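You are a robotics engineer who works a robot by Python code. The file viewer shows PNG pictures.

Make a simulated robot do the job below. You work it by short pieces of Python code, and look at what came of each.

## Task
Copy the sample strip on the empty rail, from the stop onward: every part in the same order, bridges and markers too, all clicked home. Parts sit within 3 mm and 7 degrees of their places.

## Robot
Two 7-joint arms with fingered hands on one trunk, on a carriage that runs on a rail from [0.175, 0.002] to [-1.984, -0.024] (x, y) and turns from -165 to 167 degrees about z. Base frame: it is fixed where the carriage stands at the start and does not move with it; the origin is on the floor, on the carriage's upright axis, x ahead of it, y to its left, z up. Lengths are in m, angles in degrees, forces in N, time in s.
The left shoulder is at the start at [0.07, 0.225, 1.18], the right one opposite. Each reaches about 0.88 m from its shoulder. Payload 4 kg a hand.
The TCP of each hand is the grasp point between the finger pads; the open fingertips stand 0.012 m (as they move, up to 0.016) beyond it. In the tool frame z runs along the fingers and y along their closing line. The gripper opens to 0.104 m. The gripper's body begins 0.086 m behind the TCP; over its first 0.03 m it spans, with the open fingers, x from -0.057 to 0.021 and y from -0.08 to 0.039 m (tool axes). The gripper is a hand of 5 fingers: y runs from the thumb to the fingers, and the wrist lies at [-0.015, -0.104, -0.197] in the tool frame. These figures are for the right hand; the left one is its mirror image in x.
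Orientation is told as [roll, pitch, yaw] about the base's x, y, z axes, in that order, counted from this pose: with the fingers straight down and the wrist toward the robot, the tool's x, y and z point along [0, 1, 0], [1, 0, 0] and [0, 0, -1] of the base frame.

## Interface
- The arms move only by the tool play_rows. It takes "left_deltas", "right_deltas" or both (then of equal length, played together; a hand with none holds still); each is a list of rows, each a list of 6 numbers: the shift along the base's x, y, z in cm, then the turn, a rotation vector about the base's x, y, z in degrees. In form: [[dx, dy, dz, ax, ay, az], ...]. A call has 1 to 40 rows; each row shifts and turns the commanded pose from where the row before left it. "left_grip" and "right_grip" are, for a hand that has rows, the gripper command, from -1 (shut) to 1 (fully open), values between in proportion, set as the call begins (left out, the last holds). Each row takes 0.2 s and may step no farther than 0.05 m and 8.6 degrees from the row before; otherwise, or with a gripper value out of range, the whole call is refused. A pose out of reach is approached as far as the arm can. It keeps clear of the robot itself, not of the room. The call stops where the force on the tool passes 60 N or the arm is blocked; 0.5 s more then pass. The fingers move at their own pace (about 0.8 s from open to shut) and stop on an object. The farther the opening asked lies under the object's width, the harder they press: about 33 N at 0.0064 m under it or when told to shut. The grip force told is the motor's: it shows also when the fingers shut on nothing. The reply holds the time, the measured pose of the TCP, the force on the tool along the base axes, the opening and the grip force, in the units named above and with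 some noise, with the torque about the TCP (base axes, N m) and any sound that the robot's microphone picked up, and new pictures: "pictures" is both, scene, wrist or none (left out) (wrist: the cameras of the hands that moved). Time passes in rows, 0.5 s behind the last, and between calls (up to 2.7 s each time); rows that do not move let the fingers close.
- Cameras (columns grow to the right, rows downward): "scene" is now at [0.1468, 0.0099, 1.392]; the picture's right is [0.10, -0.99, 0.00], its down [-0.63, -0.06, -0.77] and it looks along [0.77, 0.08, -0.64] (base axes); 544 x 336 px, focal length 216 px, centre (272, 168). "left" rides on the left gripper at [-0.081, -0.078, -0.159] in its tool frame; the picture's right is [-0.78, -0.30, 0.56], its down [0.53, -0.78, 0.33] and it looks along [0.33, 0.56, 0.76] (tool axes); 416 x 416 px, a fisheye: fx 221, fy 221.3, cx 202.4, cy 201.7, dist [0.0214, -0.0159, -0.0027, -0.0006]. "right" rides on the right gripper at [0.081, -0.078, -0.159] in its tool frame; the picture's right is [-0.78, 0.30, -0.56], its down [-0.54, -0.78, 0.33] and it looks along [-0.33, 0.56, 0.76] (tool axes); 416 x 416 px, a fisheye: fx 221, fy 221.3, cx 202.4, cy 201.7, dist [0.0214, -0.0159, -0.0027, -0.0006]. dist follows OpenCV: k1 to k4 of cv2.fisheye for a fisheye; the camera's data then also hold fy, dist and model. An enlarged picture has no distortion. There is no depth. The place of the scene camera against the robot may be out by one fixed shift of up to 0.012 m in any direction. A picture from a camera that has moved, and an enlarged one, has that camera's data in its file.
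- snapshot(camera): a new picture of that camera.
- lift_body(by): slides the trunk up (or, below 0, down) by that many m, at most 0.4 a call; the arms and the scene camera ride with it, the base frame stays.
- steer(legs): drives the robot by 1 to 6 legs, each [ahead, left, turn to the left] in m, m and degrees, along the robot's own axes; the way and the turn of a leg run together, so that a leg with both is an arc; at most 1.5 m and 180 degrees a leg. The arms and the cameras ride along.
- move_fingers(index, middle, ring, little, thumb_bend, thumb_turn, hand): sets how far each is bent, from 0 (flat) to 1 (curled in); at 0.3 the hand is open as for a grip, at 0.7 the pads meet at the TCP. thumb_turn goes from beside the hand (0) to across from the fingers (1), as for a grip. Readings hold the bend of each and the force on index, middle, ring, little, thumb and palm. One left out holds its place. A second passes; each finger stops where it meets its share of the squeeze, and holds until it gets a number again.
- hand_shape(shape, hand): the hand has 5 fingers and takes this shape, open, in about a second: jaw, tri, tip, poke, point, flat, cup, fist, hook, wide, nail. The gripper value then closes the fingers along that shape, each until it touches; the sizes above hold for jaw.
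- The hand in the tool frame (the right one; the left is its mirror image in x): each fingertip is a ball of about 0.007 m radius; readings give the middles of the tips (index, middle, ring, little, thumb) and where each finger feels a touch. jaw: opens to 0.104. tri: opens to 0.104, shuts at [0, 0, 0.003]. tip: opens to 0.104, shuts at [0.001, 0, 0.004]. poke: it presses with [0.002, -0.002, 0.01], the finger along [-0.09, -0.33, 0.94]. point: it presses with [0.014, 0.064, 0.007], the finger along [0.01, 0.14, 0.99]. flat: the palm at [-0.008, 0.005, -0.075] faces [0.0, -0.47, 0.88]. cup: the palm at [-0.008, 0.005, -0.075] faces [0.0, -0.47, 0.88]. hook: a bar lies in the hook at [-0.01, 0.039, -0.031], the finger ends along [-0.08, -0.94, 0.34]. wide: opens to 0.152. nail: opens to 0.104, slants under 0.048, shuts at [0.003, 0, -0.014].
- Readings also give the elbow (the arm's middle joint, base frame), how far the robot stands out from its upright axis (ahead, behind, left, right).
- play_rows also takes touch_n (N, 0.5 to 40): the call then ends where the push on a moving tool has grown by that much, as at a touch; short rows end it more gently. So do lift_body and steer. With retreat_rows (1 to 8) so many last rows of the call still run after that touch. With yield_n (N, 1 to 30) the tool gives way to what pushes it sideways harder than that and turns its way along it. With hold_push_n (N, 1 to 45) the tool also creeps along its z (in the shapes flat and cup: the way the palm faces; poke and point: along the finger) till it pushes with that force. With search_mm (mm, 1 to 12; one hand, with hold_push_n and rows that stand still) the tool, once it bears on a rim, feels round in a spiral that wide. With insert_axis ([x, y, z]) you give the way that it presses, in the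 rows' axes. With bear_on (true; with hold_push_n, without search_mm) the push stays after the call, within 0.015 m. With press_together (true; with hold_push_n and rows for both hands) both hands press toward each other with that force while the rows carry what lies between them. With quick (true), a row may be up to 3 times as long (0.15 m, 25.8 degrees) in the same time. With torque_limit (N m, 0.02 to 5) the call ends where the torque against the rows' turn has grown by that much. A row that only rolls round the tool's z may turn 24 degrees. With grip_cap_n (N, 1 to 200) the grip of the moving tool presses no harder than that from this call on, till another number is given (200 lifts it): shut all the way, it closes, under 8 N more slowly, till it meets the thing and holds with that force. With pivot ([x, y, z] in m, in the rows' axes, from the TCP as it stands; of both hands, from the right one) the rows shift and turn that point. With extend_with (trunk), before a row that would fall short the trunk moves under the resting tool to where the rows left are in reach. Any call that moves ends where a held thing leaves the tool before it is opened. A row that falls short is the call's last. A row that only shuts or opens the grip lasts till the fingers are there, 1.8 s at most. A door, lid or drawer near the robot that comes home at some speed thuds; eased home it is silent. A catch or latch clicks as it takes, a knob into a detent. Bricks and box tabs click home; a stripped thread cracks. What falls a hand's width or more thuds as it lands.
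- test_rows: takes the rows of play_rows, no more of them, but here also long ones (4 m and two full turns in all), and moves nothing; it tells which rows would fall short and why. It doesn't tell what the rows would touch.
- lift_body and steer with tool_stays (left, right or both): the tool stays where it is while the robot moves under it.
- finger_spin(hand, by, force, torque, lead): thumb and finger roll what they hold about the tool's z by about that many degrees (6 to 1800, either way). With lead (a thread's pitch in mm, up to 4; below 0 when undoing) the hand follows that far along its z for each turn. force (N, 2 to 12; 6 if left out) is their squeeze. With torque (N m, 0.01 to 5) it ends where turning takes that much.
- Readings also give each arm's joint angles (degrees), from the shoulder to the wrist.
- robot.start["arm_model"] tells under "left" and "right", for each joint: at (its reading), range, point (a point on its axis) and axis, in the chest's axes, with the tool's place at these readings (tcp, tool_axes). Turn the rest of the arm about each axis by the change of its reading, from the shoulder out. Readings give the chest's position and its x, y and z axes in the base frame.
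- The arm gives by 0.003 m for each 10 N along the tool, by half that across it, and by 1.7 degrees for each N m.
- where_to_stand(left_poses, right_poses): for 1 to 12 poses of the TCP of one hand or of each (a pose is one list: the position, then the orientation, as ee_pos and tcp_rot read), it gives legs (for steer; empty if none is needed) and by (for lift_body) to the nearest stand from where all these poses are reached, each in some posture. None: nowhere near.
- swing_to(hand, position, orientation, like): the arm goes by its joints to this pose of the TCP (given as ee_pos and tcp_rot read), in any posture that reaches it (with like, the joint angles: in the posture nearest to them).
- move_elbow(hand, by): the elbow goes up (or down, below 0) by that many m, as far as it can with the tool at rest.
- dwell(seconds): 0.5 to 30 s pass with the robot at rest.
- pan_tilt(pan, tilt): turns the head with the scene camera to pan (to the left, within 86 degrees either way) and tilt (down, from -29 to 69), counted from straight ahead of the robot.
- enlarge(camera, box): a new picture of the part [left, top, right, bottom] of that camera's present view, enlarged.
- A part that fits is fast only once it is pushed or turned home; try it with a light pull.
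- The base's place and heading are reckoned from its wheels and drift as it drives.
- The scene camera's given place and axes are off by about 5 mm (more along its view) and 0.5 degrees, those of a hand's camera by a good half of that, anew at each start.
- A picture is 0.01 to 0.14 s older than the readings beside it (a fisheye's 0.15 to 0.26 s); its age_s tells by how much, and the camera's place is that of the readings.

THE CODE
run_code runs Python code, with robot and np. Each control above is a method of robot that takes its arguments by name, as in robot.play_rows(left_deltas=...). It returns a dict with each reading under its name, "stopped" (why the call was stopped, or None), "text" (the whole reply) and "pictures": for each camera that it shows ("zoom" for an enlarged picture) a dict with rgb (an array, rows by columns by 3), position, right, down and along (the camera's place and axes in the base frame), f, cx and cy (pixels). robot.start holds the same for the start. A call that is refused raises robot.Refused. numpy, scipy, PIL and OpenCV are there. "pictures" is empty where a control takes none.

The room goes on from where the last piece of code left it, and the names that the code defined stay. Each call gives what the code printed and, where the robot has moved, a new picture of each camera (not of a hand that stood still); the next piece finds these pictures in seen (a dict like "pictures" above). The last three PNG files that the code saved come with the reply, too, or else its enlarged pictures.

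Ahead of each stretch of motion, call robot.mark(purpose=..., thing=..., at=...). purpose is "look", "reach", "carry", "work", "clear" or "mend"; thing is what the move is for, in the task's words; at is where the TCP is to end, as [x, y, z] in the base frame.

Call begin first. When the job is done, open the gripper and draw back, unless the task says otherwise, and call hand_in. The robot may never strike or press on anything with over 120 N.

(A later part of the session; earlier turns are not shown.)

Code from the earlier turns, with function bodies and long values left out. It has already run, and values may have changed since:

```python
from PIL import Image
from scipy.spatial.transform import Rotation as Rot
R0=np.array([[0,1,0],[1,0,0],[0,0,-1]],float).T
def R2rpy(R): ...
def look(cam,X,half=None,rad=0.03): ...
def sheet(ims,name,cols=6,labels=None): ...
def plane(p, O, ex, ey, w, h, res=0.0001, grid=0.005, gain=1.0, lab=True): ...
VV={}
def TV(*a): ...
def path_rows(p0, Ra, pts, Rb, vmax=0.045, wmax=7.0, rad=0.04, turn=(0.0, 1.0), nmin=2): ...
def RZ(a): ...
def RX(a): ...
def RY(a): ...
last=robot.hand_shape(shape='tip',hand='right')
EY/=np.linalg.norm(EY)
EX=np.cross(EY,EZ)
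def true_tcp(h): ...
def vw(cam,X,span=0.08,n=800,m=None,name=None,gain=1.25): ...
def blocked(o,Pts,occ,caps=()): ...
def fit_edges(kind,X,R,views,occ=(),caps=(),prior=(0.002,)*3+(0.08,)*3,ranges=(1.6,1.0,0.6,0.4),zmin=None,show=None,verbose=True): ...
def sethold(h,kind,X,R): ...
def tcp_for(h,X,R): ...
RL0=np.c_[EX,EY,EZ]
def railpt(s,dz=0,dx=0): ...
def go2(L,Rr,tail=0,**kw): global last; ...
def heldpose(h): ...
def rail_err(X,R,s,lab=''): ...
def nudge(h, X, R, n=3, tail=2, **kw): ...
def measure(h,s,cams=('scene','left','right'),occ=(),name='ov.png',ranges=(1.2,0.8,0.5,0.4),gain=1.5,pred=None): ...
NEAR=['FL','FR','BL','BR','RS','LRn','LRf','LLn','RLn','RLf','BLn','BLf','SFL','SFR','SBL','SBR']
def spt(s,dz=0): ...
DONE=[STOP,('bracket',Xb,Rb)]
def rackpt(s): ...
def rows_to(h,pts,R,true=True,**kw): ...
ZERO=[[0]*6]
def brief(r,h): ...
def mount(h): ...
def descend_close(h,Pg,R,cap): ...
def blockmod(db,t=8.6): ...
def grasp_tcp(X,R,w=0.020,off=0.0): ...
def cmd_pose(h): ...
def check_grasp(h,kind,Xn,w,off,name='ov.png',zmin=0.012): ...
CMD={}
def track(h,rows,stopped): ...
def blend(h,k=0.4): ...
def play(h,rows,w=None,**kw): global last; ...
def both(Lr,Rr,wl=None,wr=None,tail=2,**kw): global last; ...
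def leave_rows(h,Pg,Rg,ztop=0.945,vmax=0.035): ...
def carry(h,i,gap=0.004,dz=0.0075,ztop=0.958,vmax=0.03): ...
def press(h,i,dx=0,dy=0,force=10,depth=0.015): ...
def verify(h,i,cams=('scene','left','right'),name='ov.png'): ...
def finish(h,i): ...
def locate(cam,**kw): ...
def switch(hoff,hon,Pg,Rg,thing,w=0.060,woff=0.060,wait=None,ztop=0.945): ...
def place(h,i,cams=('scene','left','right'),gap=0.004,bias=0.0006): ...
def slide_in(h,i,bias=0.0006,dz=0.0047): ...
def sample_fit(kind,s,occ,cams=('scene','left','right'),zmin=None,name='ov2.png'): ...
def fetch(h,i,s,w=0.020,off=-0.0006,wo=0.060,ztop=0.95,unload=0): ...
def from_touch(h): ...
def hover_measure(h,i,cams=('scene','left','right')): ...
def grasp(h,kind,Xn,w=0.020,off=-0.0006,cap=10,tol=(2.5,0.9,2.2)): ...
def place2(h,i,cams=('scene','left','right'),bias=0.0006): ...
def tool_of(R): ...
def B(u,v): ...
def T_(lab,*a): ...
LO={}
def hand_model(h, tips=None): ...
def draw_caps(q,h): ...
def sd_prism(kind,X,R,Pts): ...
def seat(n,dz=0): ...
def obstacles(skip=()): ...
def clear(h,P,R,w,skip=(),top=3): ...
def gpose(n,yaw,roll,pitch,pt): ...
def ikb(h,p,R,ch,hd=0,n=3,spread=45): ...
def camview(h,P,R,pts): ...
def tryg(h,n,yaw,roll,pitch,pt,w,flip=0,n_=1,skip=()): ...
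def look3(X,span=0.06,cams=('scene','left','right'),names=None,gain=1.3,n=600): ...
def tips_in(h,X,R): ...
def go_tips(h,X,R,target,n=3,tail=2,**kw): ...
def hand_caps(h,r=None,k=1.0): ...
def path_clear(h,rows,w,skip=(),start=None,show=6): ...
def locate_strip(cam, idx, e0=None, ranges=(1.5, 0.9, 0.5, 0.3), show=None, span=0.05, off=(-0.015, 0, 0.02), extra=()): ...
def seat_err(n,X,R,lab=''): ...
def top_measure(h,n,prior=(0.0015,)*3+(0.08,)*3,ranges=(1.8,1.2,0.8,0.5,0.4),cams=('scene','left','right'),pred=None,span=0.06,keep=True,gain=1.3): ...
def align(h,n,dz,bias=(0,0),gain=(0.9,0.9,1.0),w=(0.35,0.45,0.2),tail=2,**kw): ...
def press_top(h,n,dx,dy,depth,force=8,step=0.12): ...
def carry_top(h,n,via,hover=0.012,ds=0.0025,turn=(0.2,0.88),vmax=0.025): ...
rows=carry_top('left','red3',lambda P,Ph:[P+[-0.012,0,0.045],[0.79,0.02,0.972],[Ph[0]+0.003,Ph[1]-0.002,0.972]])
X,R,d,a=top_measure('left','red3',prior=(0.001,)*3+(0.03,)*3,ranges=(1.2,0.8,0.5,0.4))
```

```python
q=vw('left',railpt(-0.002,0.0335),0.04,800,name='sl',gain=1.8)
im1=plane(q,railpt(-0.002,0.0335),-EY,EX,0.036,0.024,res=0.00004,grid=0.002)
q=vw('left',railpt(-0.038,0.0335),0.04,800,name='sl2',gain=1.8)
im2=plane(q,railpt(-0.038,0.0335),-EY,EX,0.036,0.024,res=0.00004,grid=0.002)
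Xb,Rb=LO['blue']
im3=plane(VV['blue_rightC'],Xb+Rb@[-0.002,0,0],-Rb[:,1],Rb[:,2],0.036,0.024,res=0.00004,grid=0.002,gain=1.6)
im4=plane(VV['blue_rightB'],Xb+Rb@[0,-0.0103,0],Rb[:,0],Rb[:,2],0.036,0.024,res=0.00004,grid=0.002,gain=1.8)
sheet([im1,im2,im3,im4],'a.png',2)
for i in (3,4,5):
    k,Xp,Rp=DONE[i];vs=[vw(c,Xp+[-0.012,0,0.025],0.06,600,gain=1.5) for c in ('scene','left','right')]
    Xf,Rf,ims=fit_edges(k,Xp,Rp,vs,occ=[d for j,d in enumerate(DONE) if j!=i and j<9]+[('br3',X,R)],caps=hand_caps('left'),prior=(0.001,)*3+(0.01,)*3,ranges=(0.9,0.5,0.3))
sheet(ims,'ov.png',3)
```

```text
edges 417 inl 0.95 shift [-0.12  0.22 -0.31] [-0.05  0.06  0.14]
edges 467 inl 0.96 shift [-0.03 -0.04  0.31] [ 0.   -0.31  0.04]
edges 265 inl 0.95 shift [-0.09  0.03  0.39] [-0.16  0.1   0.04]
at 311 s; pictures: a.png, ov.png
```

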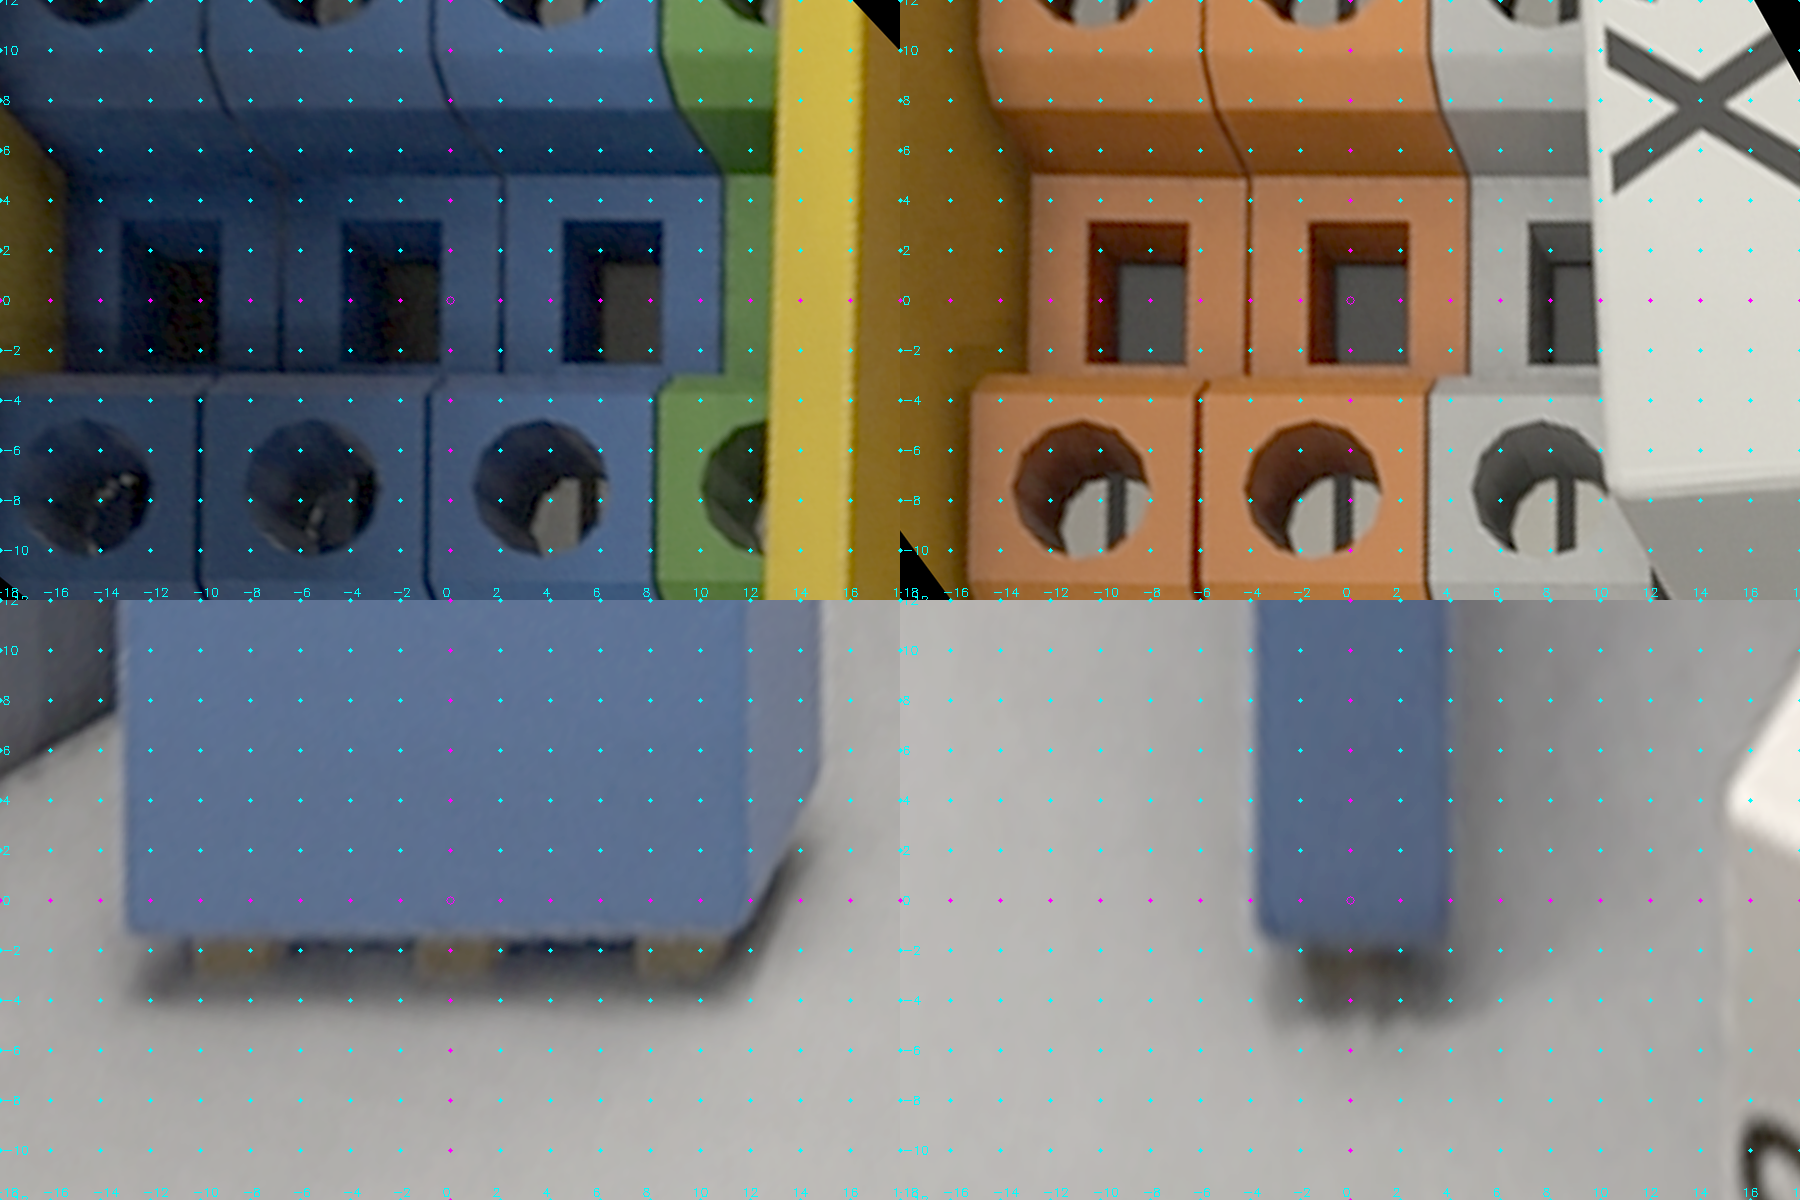

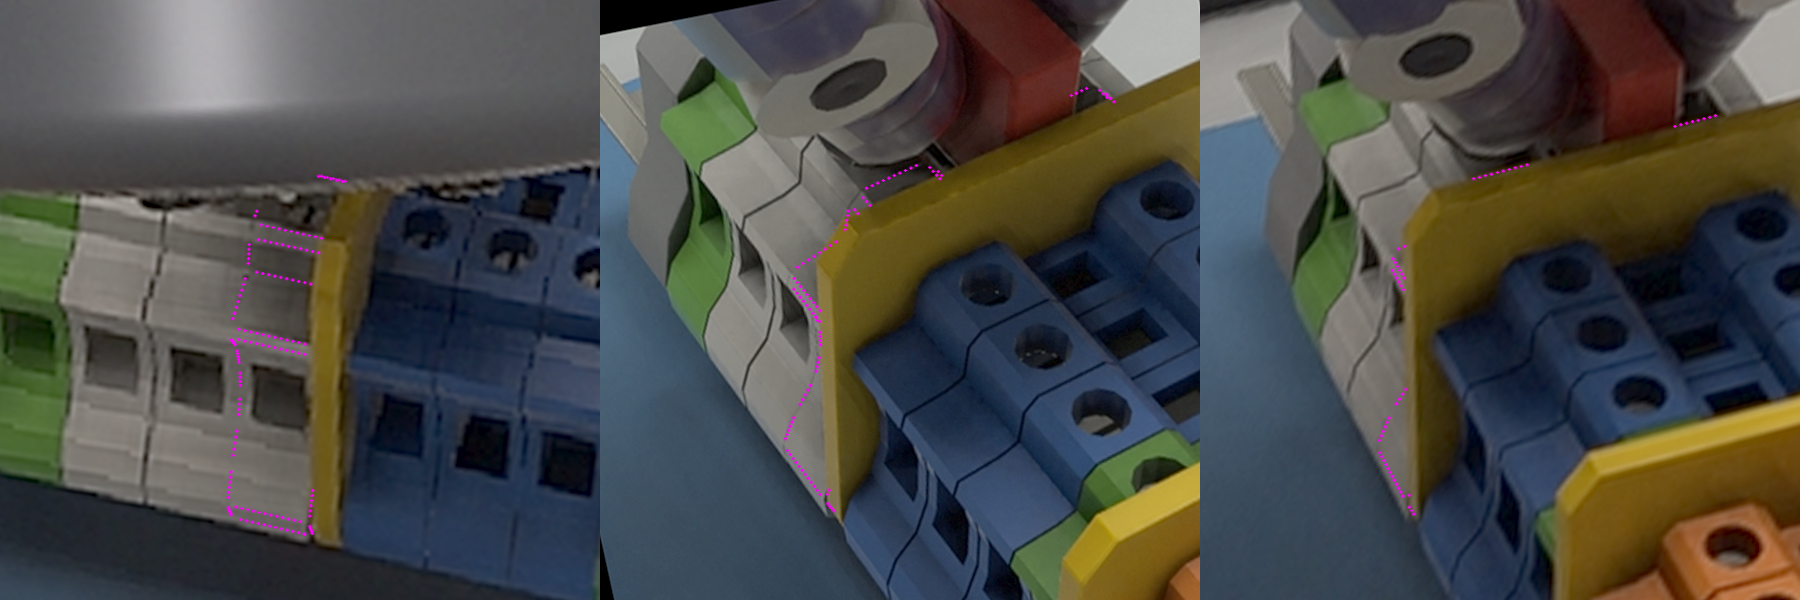

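```python
rows=[[-0.03,0.04,-0.03,0,-0.4,0],[-0.03,0.04,-0.02,0,-0.4,0],[0,0.02,-0.03,0,0,0]]+[[0,0,-0.1,0,0,0]]*7
play('left',rows,touch_n=9)
X,R,d,a=top_measure('left','red3',prior=(0.001,)*3+(0.03,)*3,ranges=(1.2,0.8,0.5,0.4))
```

```text
left t 313.1 tcp [0.7023 0.1362 0.9336] rpy [13.67 -6.72  3.56] F [-0.3, 1.1, 3.9] open 0.0039 gf 10.2 ff 8.9 12.0 touch [[-0.0012, 0.0043, 0.0041], [-0.0013, -0.0058, 0.0046]]
   >> stopped in row 8 (left hand): the force on the tool changed by as much as was asked; the commanded pose now lies on the row's line
pred red3 vs seat: x 0.06 y -1.09 z 2.52 mm; rot [-0.14  0.78  0.13]
edges 220 inl 0.80 shift [-0.25  0.08  0.02] [ 0.21  0.58 -0.6 ]
in hand [-4.11 -1.19 15.71] [  7.72 -13.71   4.37]
fit red3 vs seat: x -0.19 y -1.01 z 2.54 mm; rot [ 0.06  1.36 -0.47]
at 313 s; pictures: scene, ov.png
```

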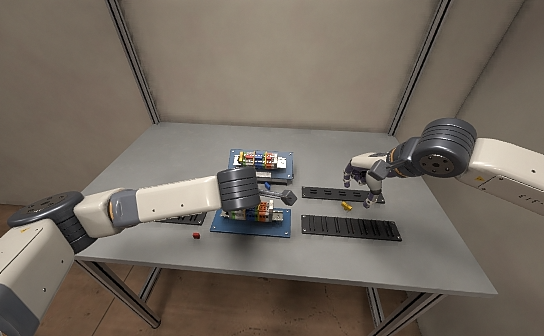

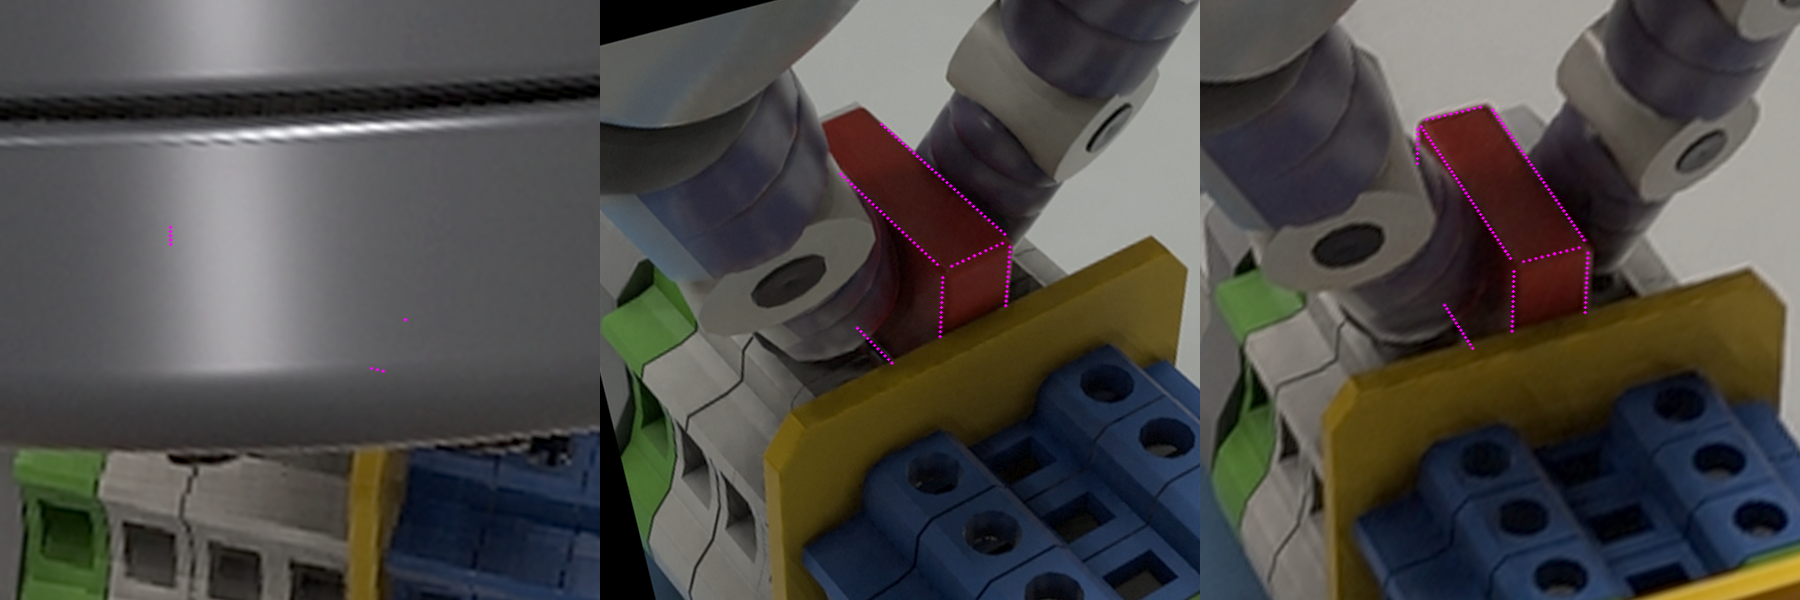

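```python
robot.mark(purpose='mend',thing='red 3-pole bridge, gripped higher so the thumb clears the blocks',at=list(map(float,true_tcp('left')[0]+[0,0,0.0025])))
t=tips_in('left',X,R);Pt,Rt=true_tcp('left');f=np.array(last['left_fingertips']);c=(f[0]+f[4])/2
Rn=RL0@RX(1.0)@RY(-5.5)@RL0.T@RZ(2.6)@R0;rv=np.degrees(Rot.from_matrix(Rn@Rt.T).as_rotvec())
d=(Rt@c-Rn@c)*100+np.array([0,0.0,0.25]);print(d,rv)
rows=[[0,0,0.14,0,0,0]]+[[*(d*a),*(rv*a)] for a in (0.3,0.42,0.28)]+ZERO*2
play('left',rows,w=0.0135)
X0,R0_=X.copy(),R.copy()
X,R,d,a=top_measure('left','red3',prior=(0.001,0.001,0.002)+(0.04,)*3,ranges=(1.8,1.2,0.8,0.5,0.4),pred=(seat('red3',0.0015),RL0),keep=False);t=tips_in('left',X,R)
```

```text
tips in part frame [ 8.6  0.5 13.4] [-9.2  0.6 12.7]
[0.0037 0.0752 0.2486] [-12.7885   0.5895  -2.4425]
left t 314.7 tcp [0.7028 0.1372 0.9368] rpy [ 1.   -5.81  2.64] F [0.4, -0.4, -0.9] open 0.0139 gf 0.1 ff 0.0 0.0 touch []
pred red3 vs seat: x 0.00 y 0.00 z 1.50 mm; rot [0. 0. 0.]
edges 315 inl 0.80 shift [ 0.24 -0.93 -0.44] [ 1.02 -0.06 -0.23]
fit red3 vs seat: x 0.24 y -0.93 z 1.06 mm; rot [ 1.02 -0.06 -0.23]
tips in part frame [13.   1.7 17.9] [-14.9   1.9  15.6]
at 315 s; pictures: scene, left, ov.png
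```

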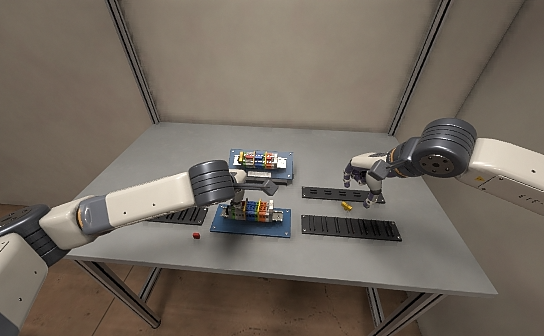

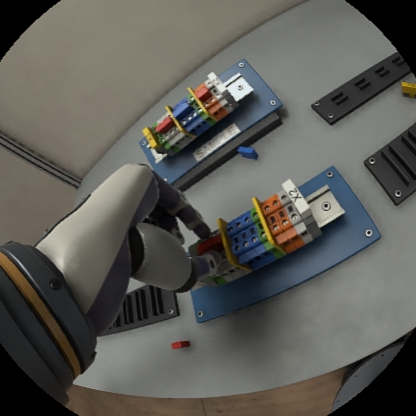

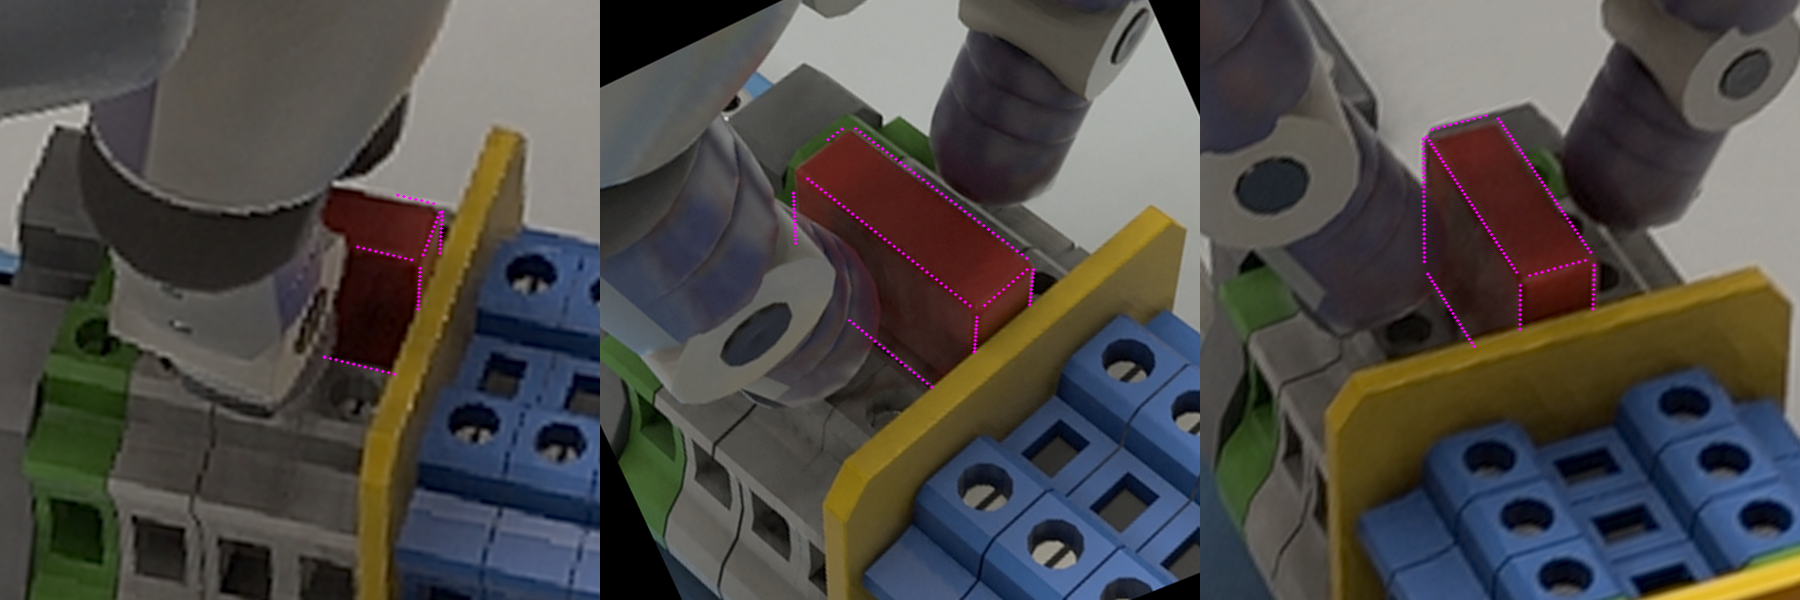

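```python
for z0 in (0.0,0.0005):
    X,R,d,a=top_measure('left','red3',prior=(0.0007,0.0007,0.001)+(0.015,)*3,ranges=(0.8,0.5,0.4),pred=(seat('red3',z0)-EY*0.0004,RL0),keep=False,gain=1.6)
t=tips_in('left',X,R)
```

```text
pred red3 vs seat: x -0.00 y -0.40 z 0.00 mm; rot [0. 0. 0.]
edges 319 inl 0.88 shift [ 0.29 -0.11  0.65] [ 0.6  -0.87  0.59]
fit red3 vs seat: x 0.29 y -0.51 z 0.65 mm; rot [ 0.6  -0.87  0.59]
pred red3 vs seat: x -0.00 y -0.40 z 0.50 mm; rot [0. 0. 0.]
edges 318 inl 0.88 shift [ 0.3  -0.18  0.11] [ 0.35 -1.02  0.4 ]
fit red3 vs seat: x 0.30 y -0.58 z 0.61 mm; rot [ 0.35 -1.02  0.4 ]
tips in part frame [13.3  1.  18.2] [-14.7   1.5  16.3]
at 315 s; pictures: ov.png
```

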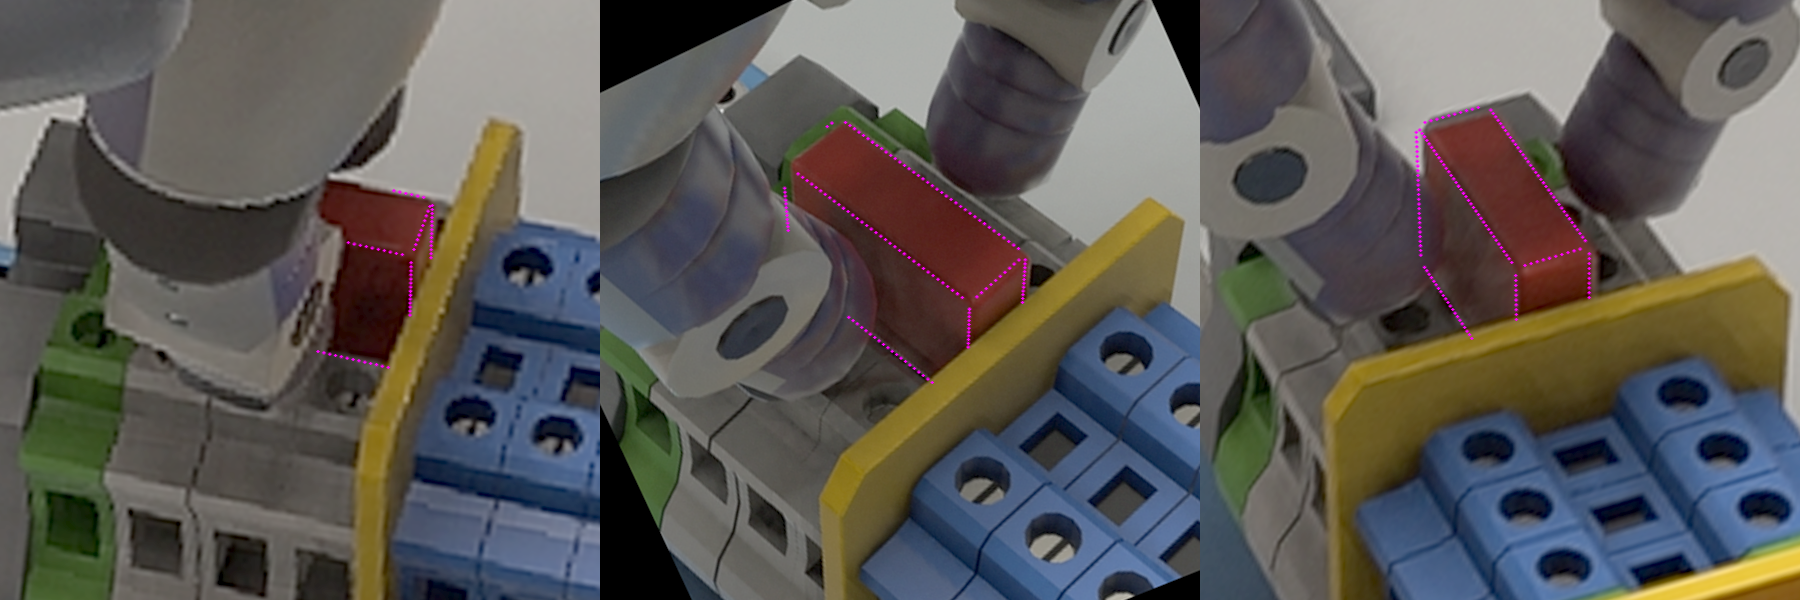

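```python
play('left',[[0.09,-0.06,-0.08,0,0,0]]+ZERO*3,w=0.0,grip_cap_n=10)
if 'snap' not in last['text']:
    locate('left',names=NEAR);tips_in('left',X,R);sethold('left','br3',X,R)
    ok=press_top('left','red3',0,0.1,0.006,force=9,step=0.1)
X,R,d,a=top_measure('left','red3',prior=(0.0007,0.0007,0.001)+(0.015,)*3,ranges=(0.8,0.5,0.4),pred=(seat('red3',0.0001)-EY*0.0004,RL0),keep=False,gain=1.6);t=tips_in('left',X,R)
```

```text
left t 316.0 tcp [0.7037 0.1382 0.9351] rpy [ 1.1  -5.76  2.72] F [0.0, 3.0, 1.9] open 0.0022 gf 10.1 ff 8.7 9.1 touch [[-0.0023, 0.0034, 0.0048], [-0.0003, -0.004, 0.0029]]
   >> heard: snap
pred red3 vs seat: x -0.00 y -0.40 z 0.10 mm; rot [0. 0. 0.]
edges 245 inl 0.78 shift [-0.13 -0.04  0.47] [ 0.38 -0.63 -0.19]
fit red3 vs seat: x -0.13 y -0.44 z 0.57 mm; rot [ 0.38 -0.63 -0.19]
tips in part frame [ 7.7  0.5 15.5] [-9.7  1.3 15.5]
at 316 s; pictures: scene, left, ov.png
```

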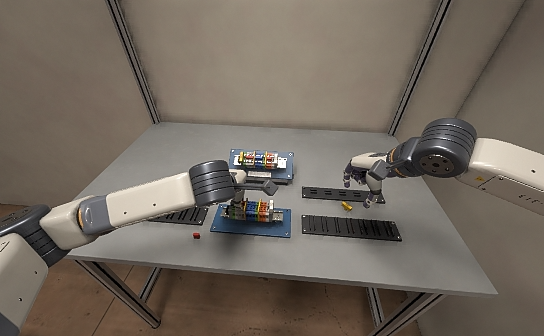

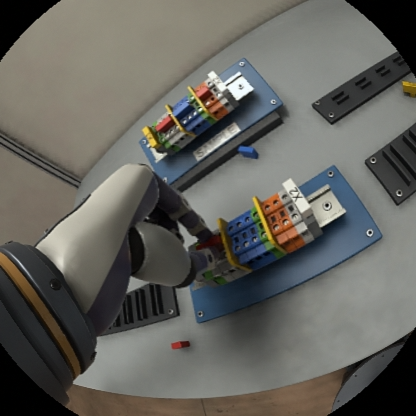

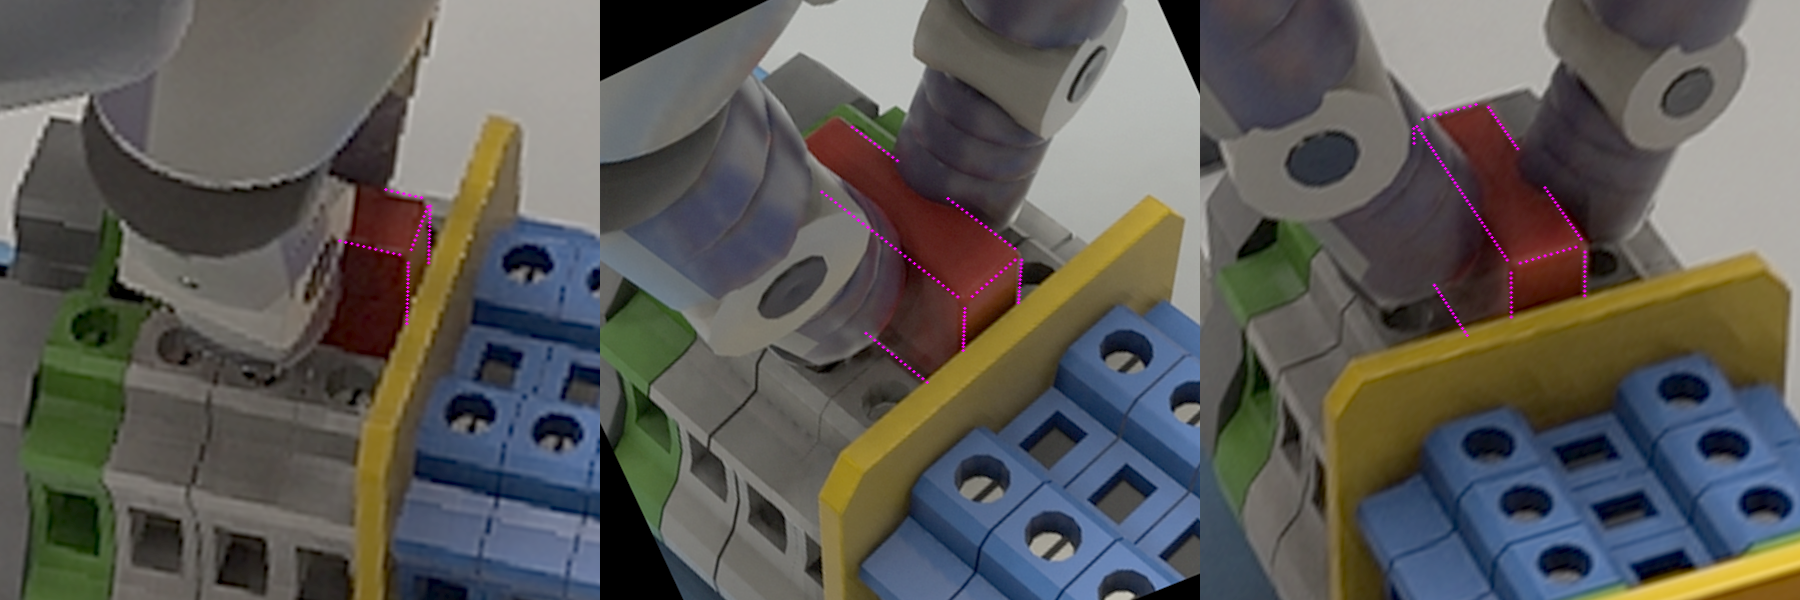

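```python
DONE.append(('br3',X.copy(),R.copy()))
for roll in (0,-6):
    tryg('left','red2',3.0,roll,-5.5,[0,-0.0005,0.0155],0.016,0,n_=1)
Pg,Rg=gpose('red2',3.0,0,-5.5,np.array([0,0,0.0155]))
CMD['left']=true_tcp('left');P,R=CMD['left']
rows=[[0,0,0.06,0,0,0]]+ZERO+path_rows(P,R,[[P[0]-0.002,P[1],0.972],[Pg[0]+0.004,Pg[1]-0.004,0.955],Pg+[0,0,0.016]],Rg,vmax=0.03,rad=0.035,turn=(0.15,0.8))+ZERO*2
path_clear('left',rows,0.017,skip=('table',));print(len(rows),robot.test_rows(left_deltas=rows)['text'][:300])
```

```text
left red2 3.0 0 -5.5 [(20.2, 'lrack', 'imid'), (23.0, 'w_plate', 'itip'), (50.3, 'w_rail', 'imid')] m10(j4) m6(j4) | place [ 0. -6.  1.] [(1.2, 'w_plate11', 'ttip'), (2.6, 'w_block12', 'ttip')] m26(j4)
left red2 3.0 -6 -5.5 [(20.1, 'lrack', 'imid'), (23.1, 'w_plate', 'itip'), (52.4, 'w_rail', 'imid')] m11(j4) m6(j4) | place [-6. -5.  1.] [(1.2, 'w_plate11', 'ttip'), (2.6, 'w_block12', 'ttip')] m25(j4)
0:3 w_br317/ttip | 1:3 w_br317/ttip | 2:4 w_br317/ttip | 3:19 w_br317/itip | 10:13 red2/ttip | 11:8 red2/ttip | 12:8 red2/ttip | 13:8 red2/ttip |
14 every row is in reach
left fingertips at the last pose, as now bent (base frame): [[0.64, 0.248, 0.884], [0.622, 0.258, 0.94], [0.617, 0.274, 0.948], [0.615, 0.285, 0.954], [0.622, 0.249, 0.884]]
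at 316 s; pictures: scene
```

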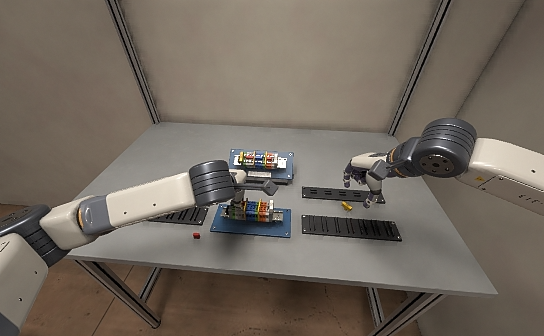

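```python
robot.mark(purpose='reach',thing='red 2-pole bridge',at=list(map(float,Pg)))
play('left',rows,w=0.017)
X,R=LO['red2'];vs=look3(X+[0,0,0.014],0.06,cams=('scene','left'),names=None)
X,R,ims=fit_edges('br2',X,R,vs,caps=hand_caps('left'),prior=(0.001,0.001,0.0005,0.003,0.003,0.04),ranges=(1.0,0.6,0.4))
print(X,R2rpy(tool_of(R)),last['left_joint angles']);tips_in('left',X,R)
locate('right',names=NEAR)
vs=[vw(c,seat('red3',0.008),0.06,600) for c in ('scene','left','right') if look(c,seat('red3')) is not None]
Xm,Rm,im2=fit_edges('br3',*DONE[17][1:],vs,occ=DONE[1:8],prior=(0.001,)*3+(0.02,)*3,ranges=(0.8,0.5,0.4));seat_err('red3',Xm,Rm)
sheet(ims+im2,'ov.png',3)
```

```text
left t 319.5 tcp [0.6312 0.2488 0.8893] rpy [-0.06 -5.5   2.78] F [-0.3, 0.1, -0.8] open 0.0187 gf 0.2 ff 0.0 0.0 touch []
edges 235 inl 0.83 shift [-0.1  0.1 -0.1] [-0.   -0.    2.12]
[0.6295 0.2495 0.8519] [-0.0039 -0.0016  5.1086] [45.7, 68.4, -65.1, 134.7, 27.1, -72.9, 72.8]
tips in part frame [17.2 -1.  35.9] [-15.1  -0.2  32.8]
edges 428 inl 0.85 shift [ 0.31  0.22 -0.58] [-0.54  0.5  -0.23]
 red3 vs seat: x 0.19 y -0.22 z -0.01 mm; rot [-0.16 -0.13 -0.42]
at 320 s; pictures: scene, left, ov.png
```

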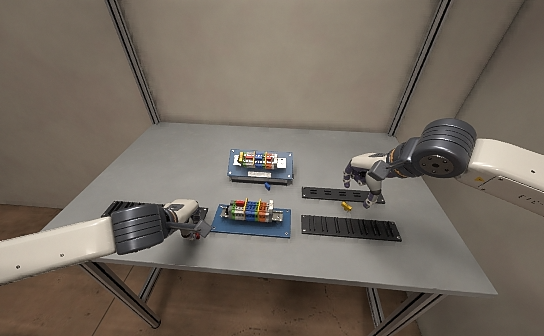

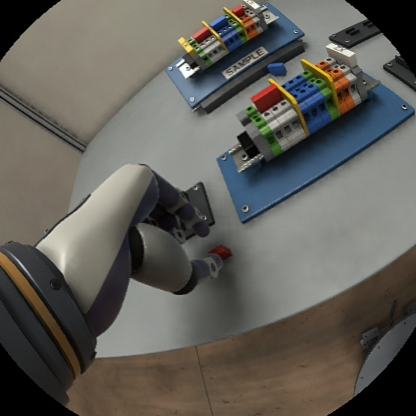

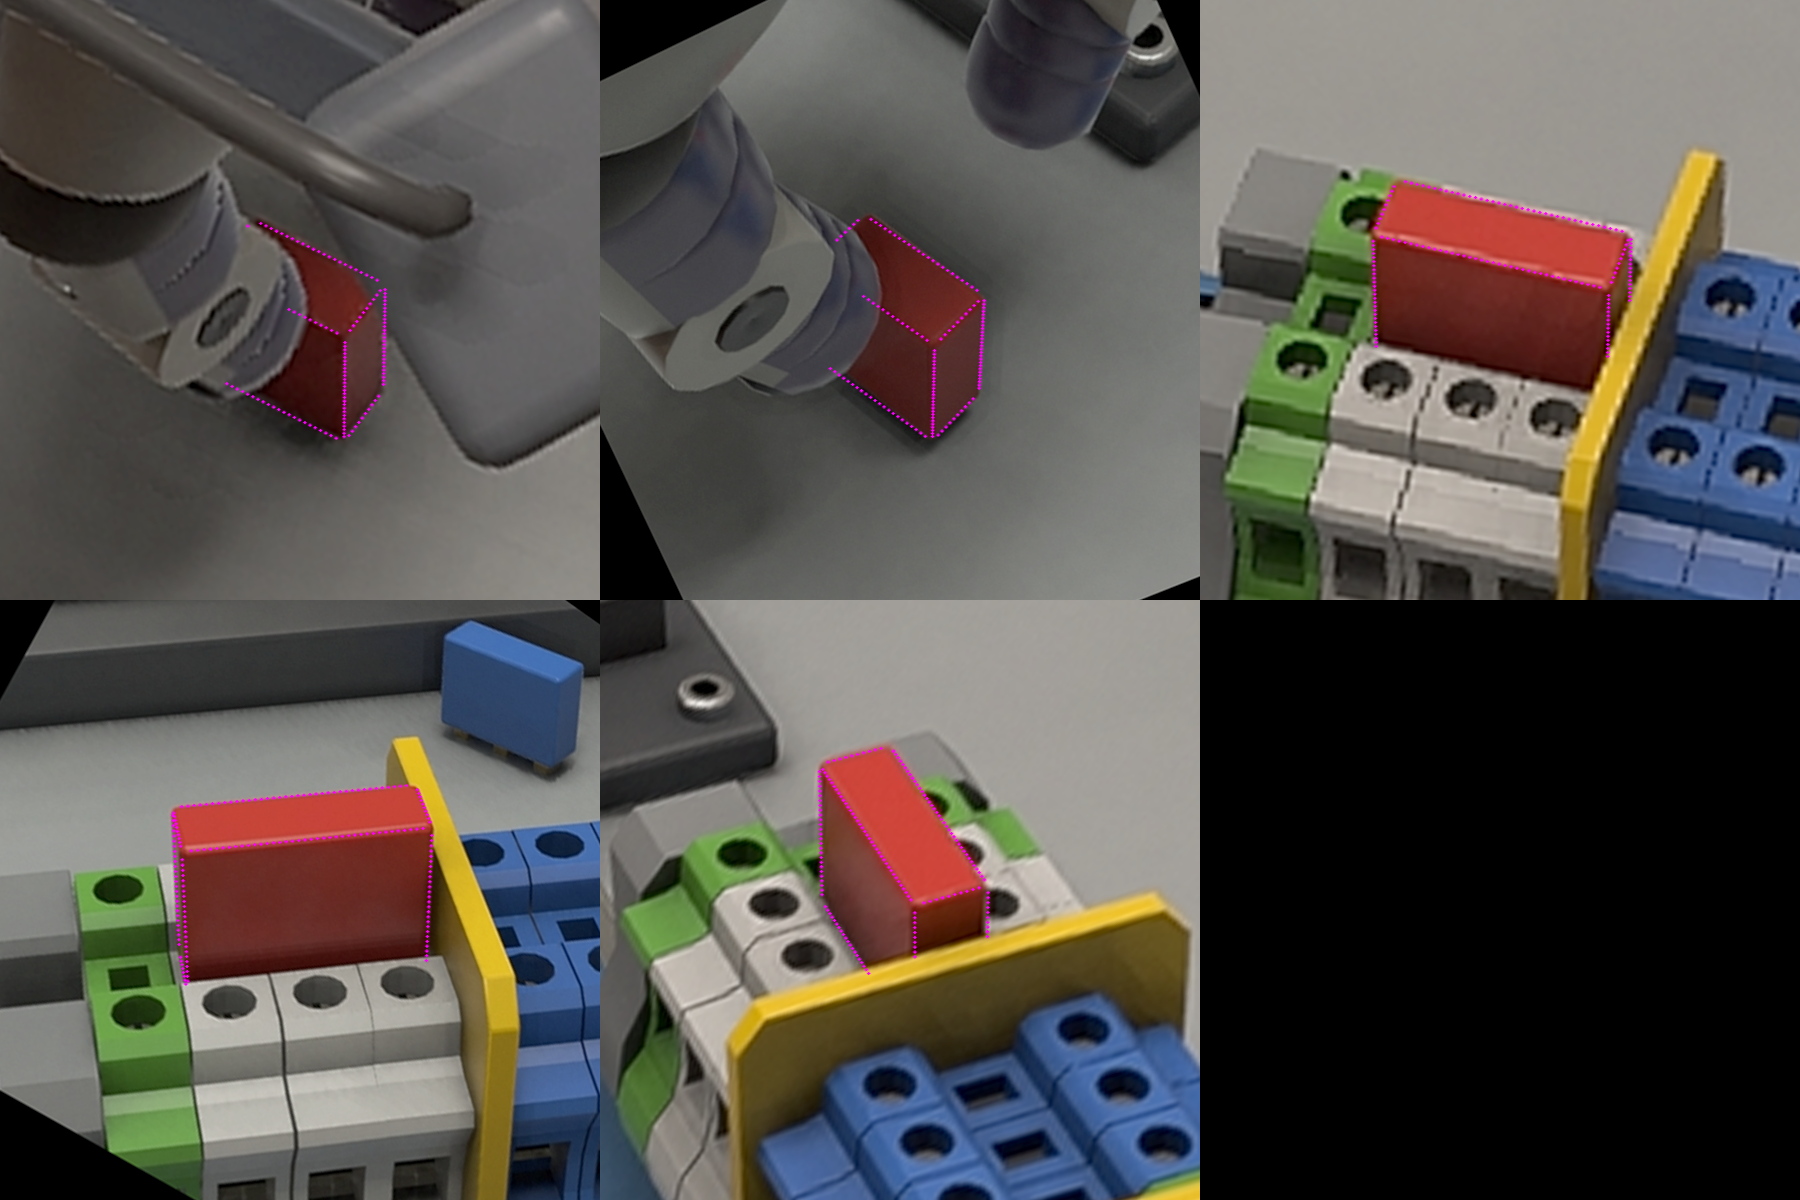

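```python
DONE[17]=('br3',Xm,Rm);R=RZ(4.3);LO['red2']=(X,R)
go_tips('left',X,R,(0.6,-0.2,16.0),n=3)
vs=look3(X+[0,0,0.012],0.06,cams=('scene','left'),names=None)
X,R,ims=fit_edges('br2',X,R,vs,caps=hand_caps('left'),prior=(0.001,0.001,0.0003,0.003,0.003,0.02),ranges=(1.0,0.6,0.4),show='ov.png')
print(X,R2rpy(tool_of(R)));t=tips_in('left',X,R)
```

```text
tips in part frame [17.2 -0.8 35.9] [-15.1  -0.5  32.8]
left t 320.7 tcp [0.6319 0.2479 0.8703] rpy [-0.12 -5.53  2.71] F [-0.7, 0.0, 0.9] open 0.0187 gf 0.0 ff 0.0 0.0 touch []
edges 222 inl 0.84 shift [-0.05 -0.3  -0.09] [ 0.04 -0.02  0.04]
[0.6295 0.2492 0.8518] [ 0.0379 -0.0226  4.3365]
tips in part frame [17.9 -0.8 16.4] [-14.5  -0.4  13.4]
at 321 s; pictures: scene, left, ov.png
```

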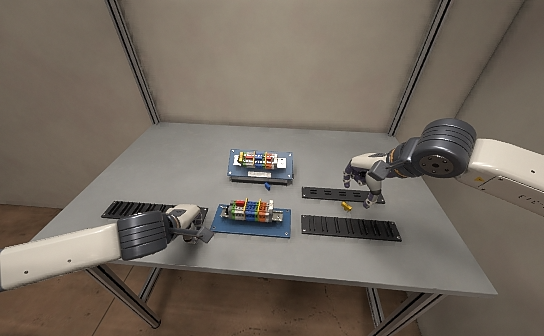

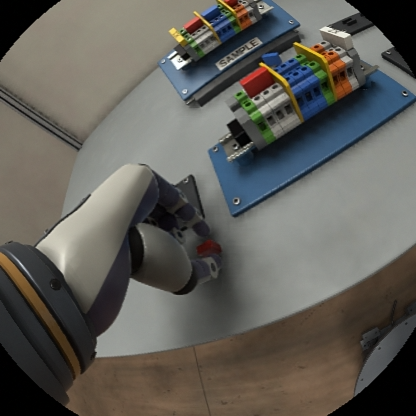

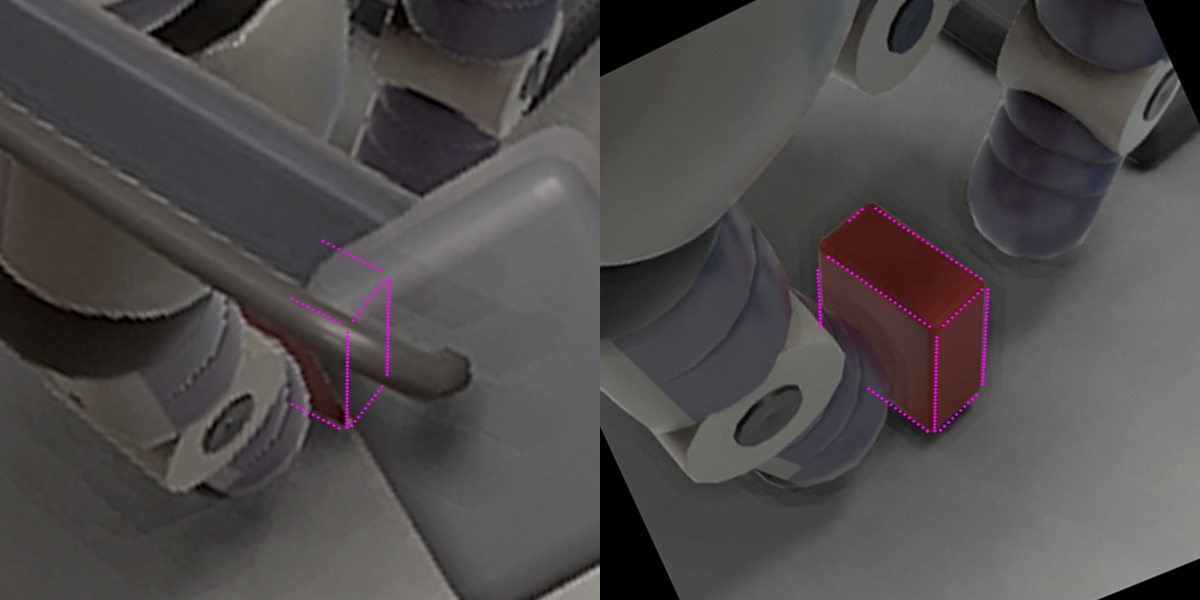

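```python
play('left',[[-0.11,0.02,0.07,0,0,0]]+ZERO*3,w=0.0,grip_cap_n=10)
vs=look3(X+[0,0,0.012],0.06,cams=('left',),names=None)
X,R,ims=fit_edges('br2',X,R,vs,caps=hand_caps('left'),prior=(0.001,0.0007,0.0005,0.04,0.06,0.08),ranges=(1.5,1.0,0.6,0.4),show='ov2.png')
print(X,R2rpy(tool_of(R)));t=tips_in('left',X,R);sethold('left','br2',X,R)
assert min(last['left_finger forces'][0],last['left_finger forces'][4])>5 and max(t[0][2],t[1][2])<17
del LO['red2']
rows=carry_top('left','red2',lambda P,Ph:[[P[0]+0.004,P[1]-0.004,0.975],[Ph[0]-0.003,Ph[1]+0.004,0.975]],ds=-0.0025,turn=(0.1,0.85),vmax=0.03)
```

```text
left t 322.0 tcp [0.6299 0.2493 0.8699] rpy [-0.07 -5.48  2.68] F [-0.8, -1.0, 0.0] open 0.0052 gf 9.9 ff 8.6 8.6 touch [[-0.0009, 0.0027, 0.003], [-0.0001, -0.0052, 0.0029]]
edges 112 inl 0.80 shift [-0.47  0.28  0.02] [ 0.49 -1.35 -1.86]
[0.629  0.2495 0.8518] [ 0.5473 -1.3605  2.4687]
tips in part frame [ 8.3 -0.9 15. ] [-9.1  0.1 15.9]
in hand [ 0.19 -2.15 18.32] [4.19 0.64 0.23]
[0.7051 0.0701 0.945 ] [-0.6479 -4.1846  0.894 ]
11:14 w_plate11/ttip | 12:10 w_plate11/ttip | 13:10 w_plate11/ttip | 14:10 w_plate11/ttip |
15 every row is in reach
at 322 s; pictures: scene, left, ov2.png
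```

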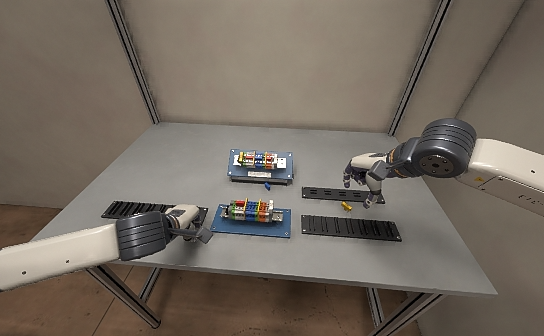

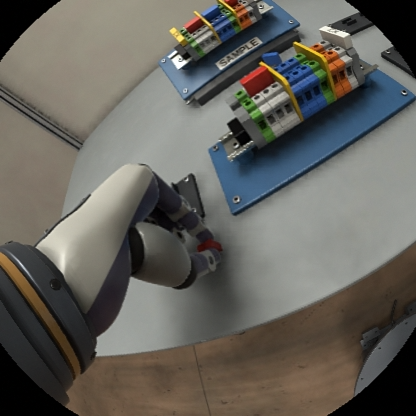

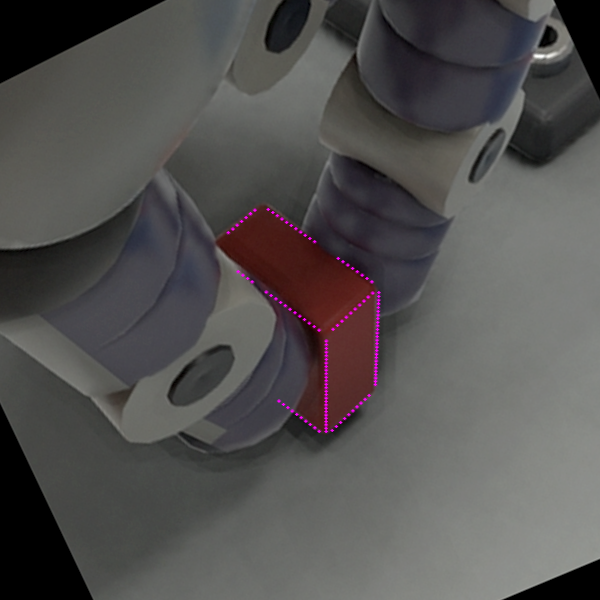

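```python
robot.mark(purpose='carry',thing='red 2-pole bridge',at=list(map(float,tcp_for('left',seat('red2'),RL0)[0])))
play('left',rows)
X,R,d,a=top_measure('left','red2',gain=1.5);t=tips_in('left',X,R)
def slots(cam,s,name='a.png'):
    q=vw(cam,railpt(s,0.0342),0.04,800,name='sl',gain=1.8);Image.fromarray(plane(q,railpt(s,0.0342),-EY,EX,0.036,0.024,res=0.00004,grid=0.002)).save(name)
slots('left',-0.0384)
```

```text
left t 325.3 tcp [0.7065 0.0698 0.9464] rpy [-0.68 -3.79  1.23] F [-0.6, -0.6, -0.1] open 0.0048 gf 10.2 ff 8.7 8.7 touch [[-0.0005, 0.0032, 0.0039], [-0.0001, -0.0049, 0.0034]]
pred red2 vs seat: x 0.75 y -3.19 z 14.28 mm; rot [-0.06 -0.06  0.36]
edges 232 inl 0.84 shift [-0.25 -0.08  0.26] [-0.46 -0.15 -3.2 ]
in hand [ 0.11 -1.28 18.04] [4.05 0.06 3.41]
fit red2 vs seat: x 0.50 y -3.27 z 14.54 mm; rot [-0.52 -0.22 -2.84]
tips in part frame [ 7.5 -0.5 14.6] [-9.  -0.8 14.7]
at 325 s; pictures: scene, left, ov.png, a.png
```

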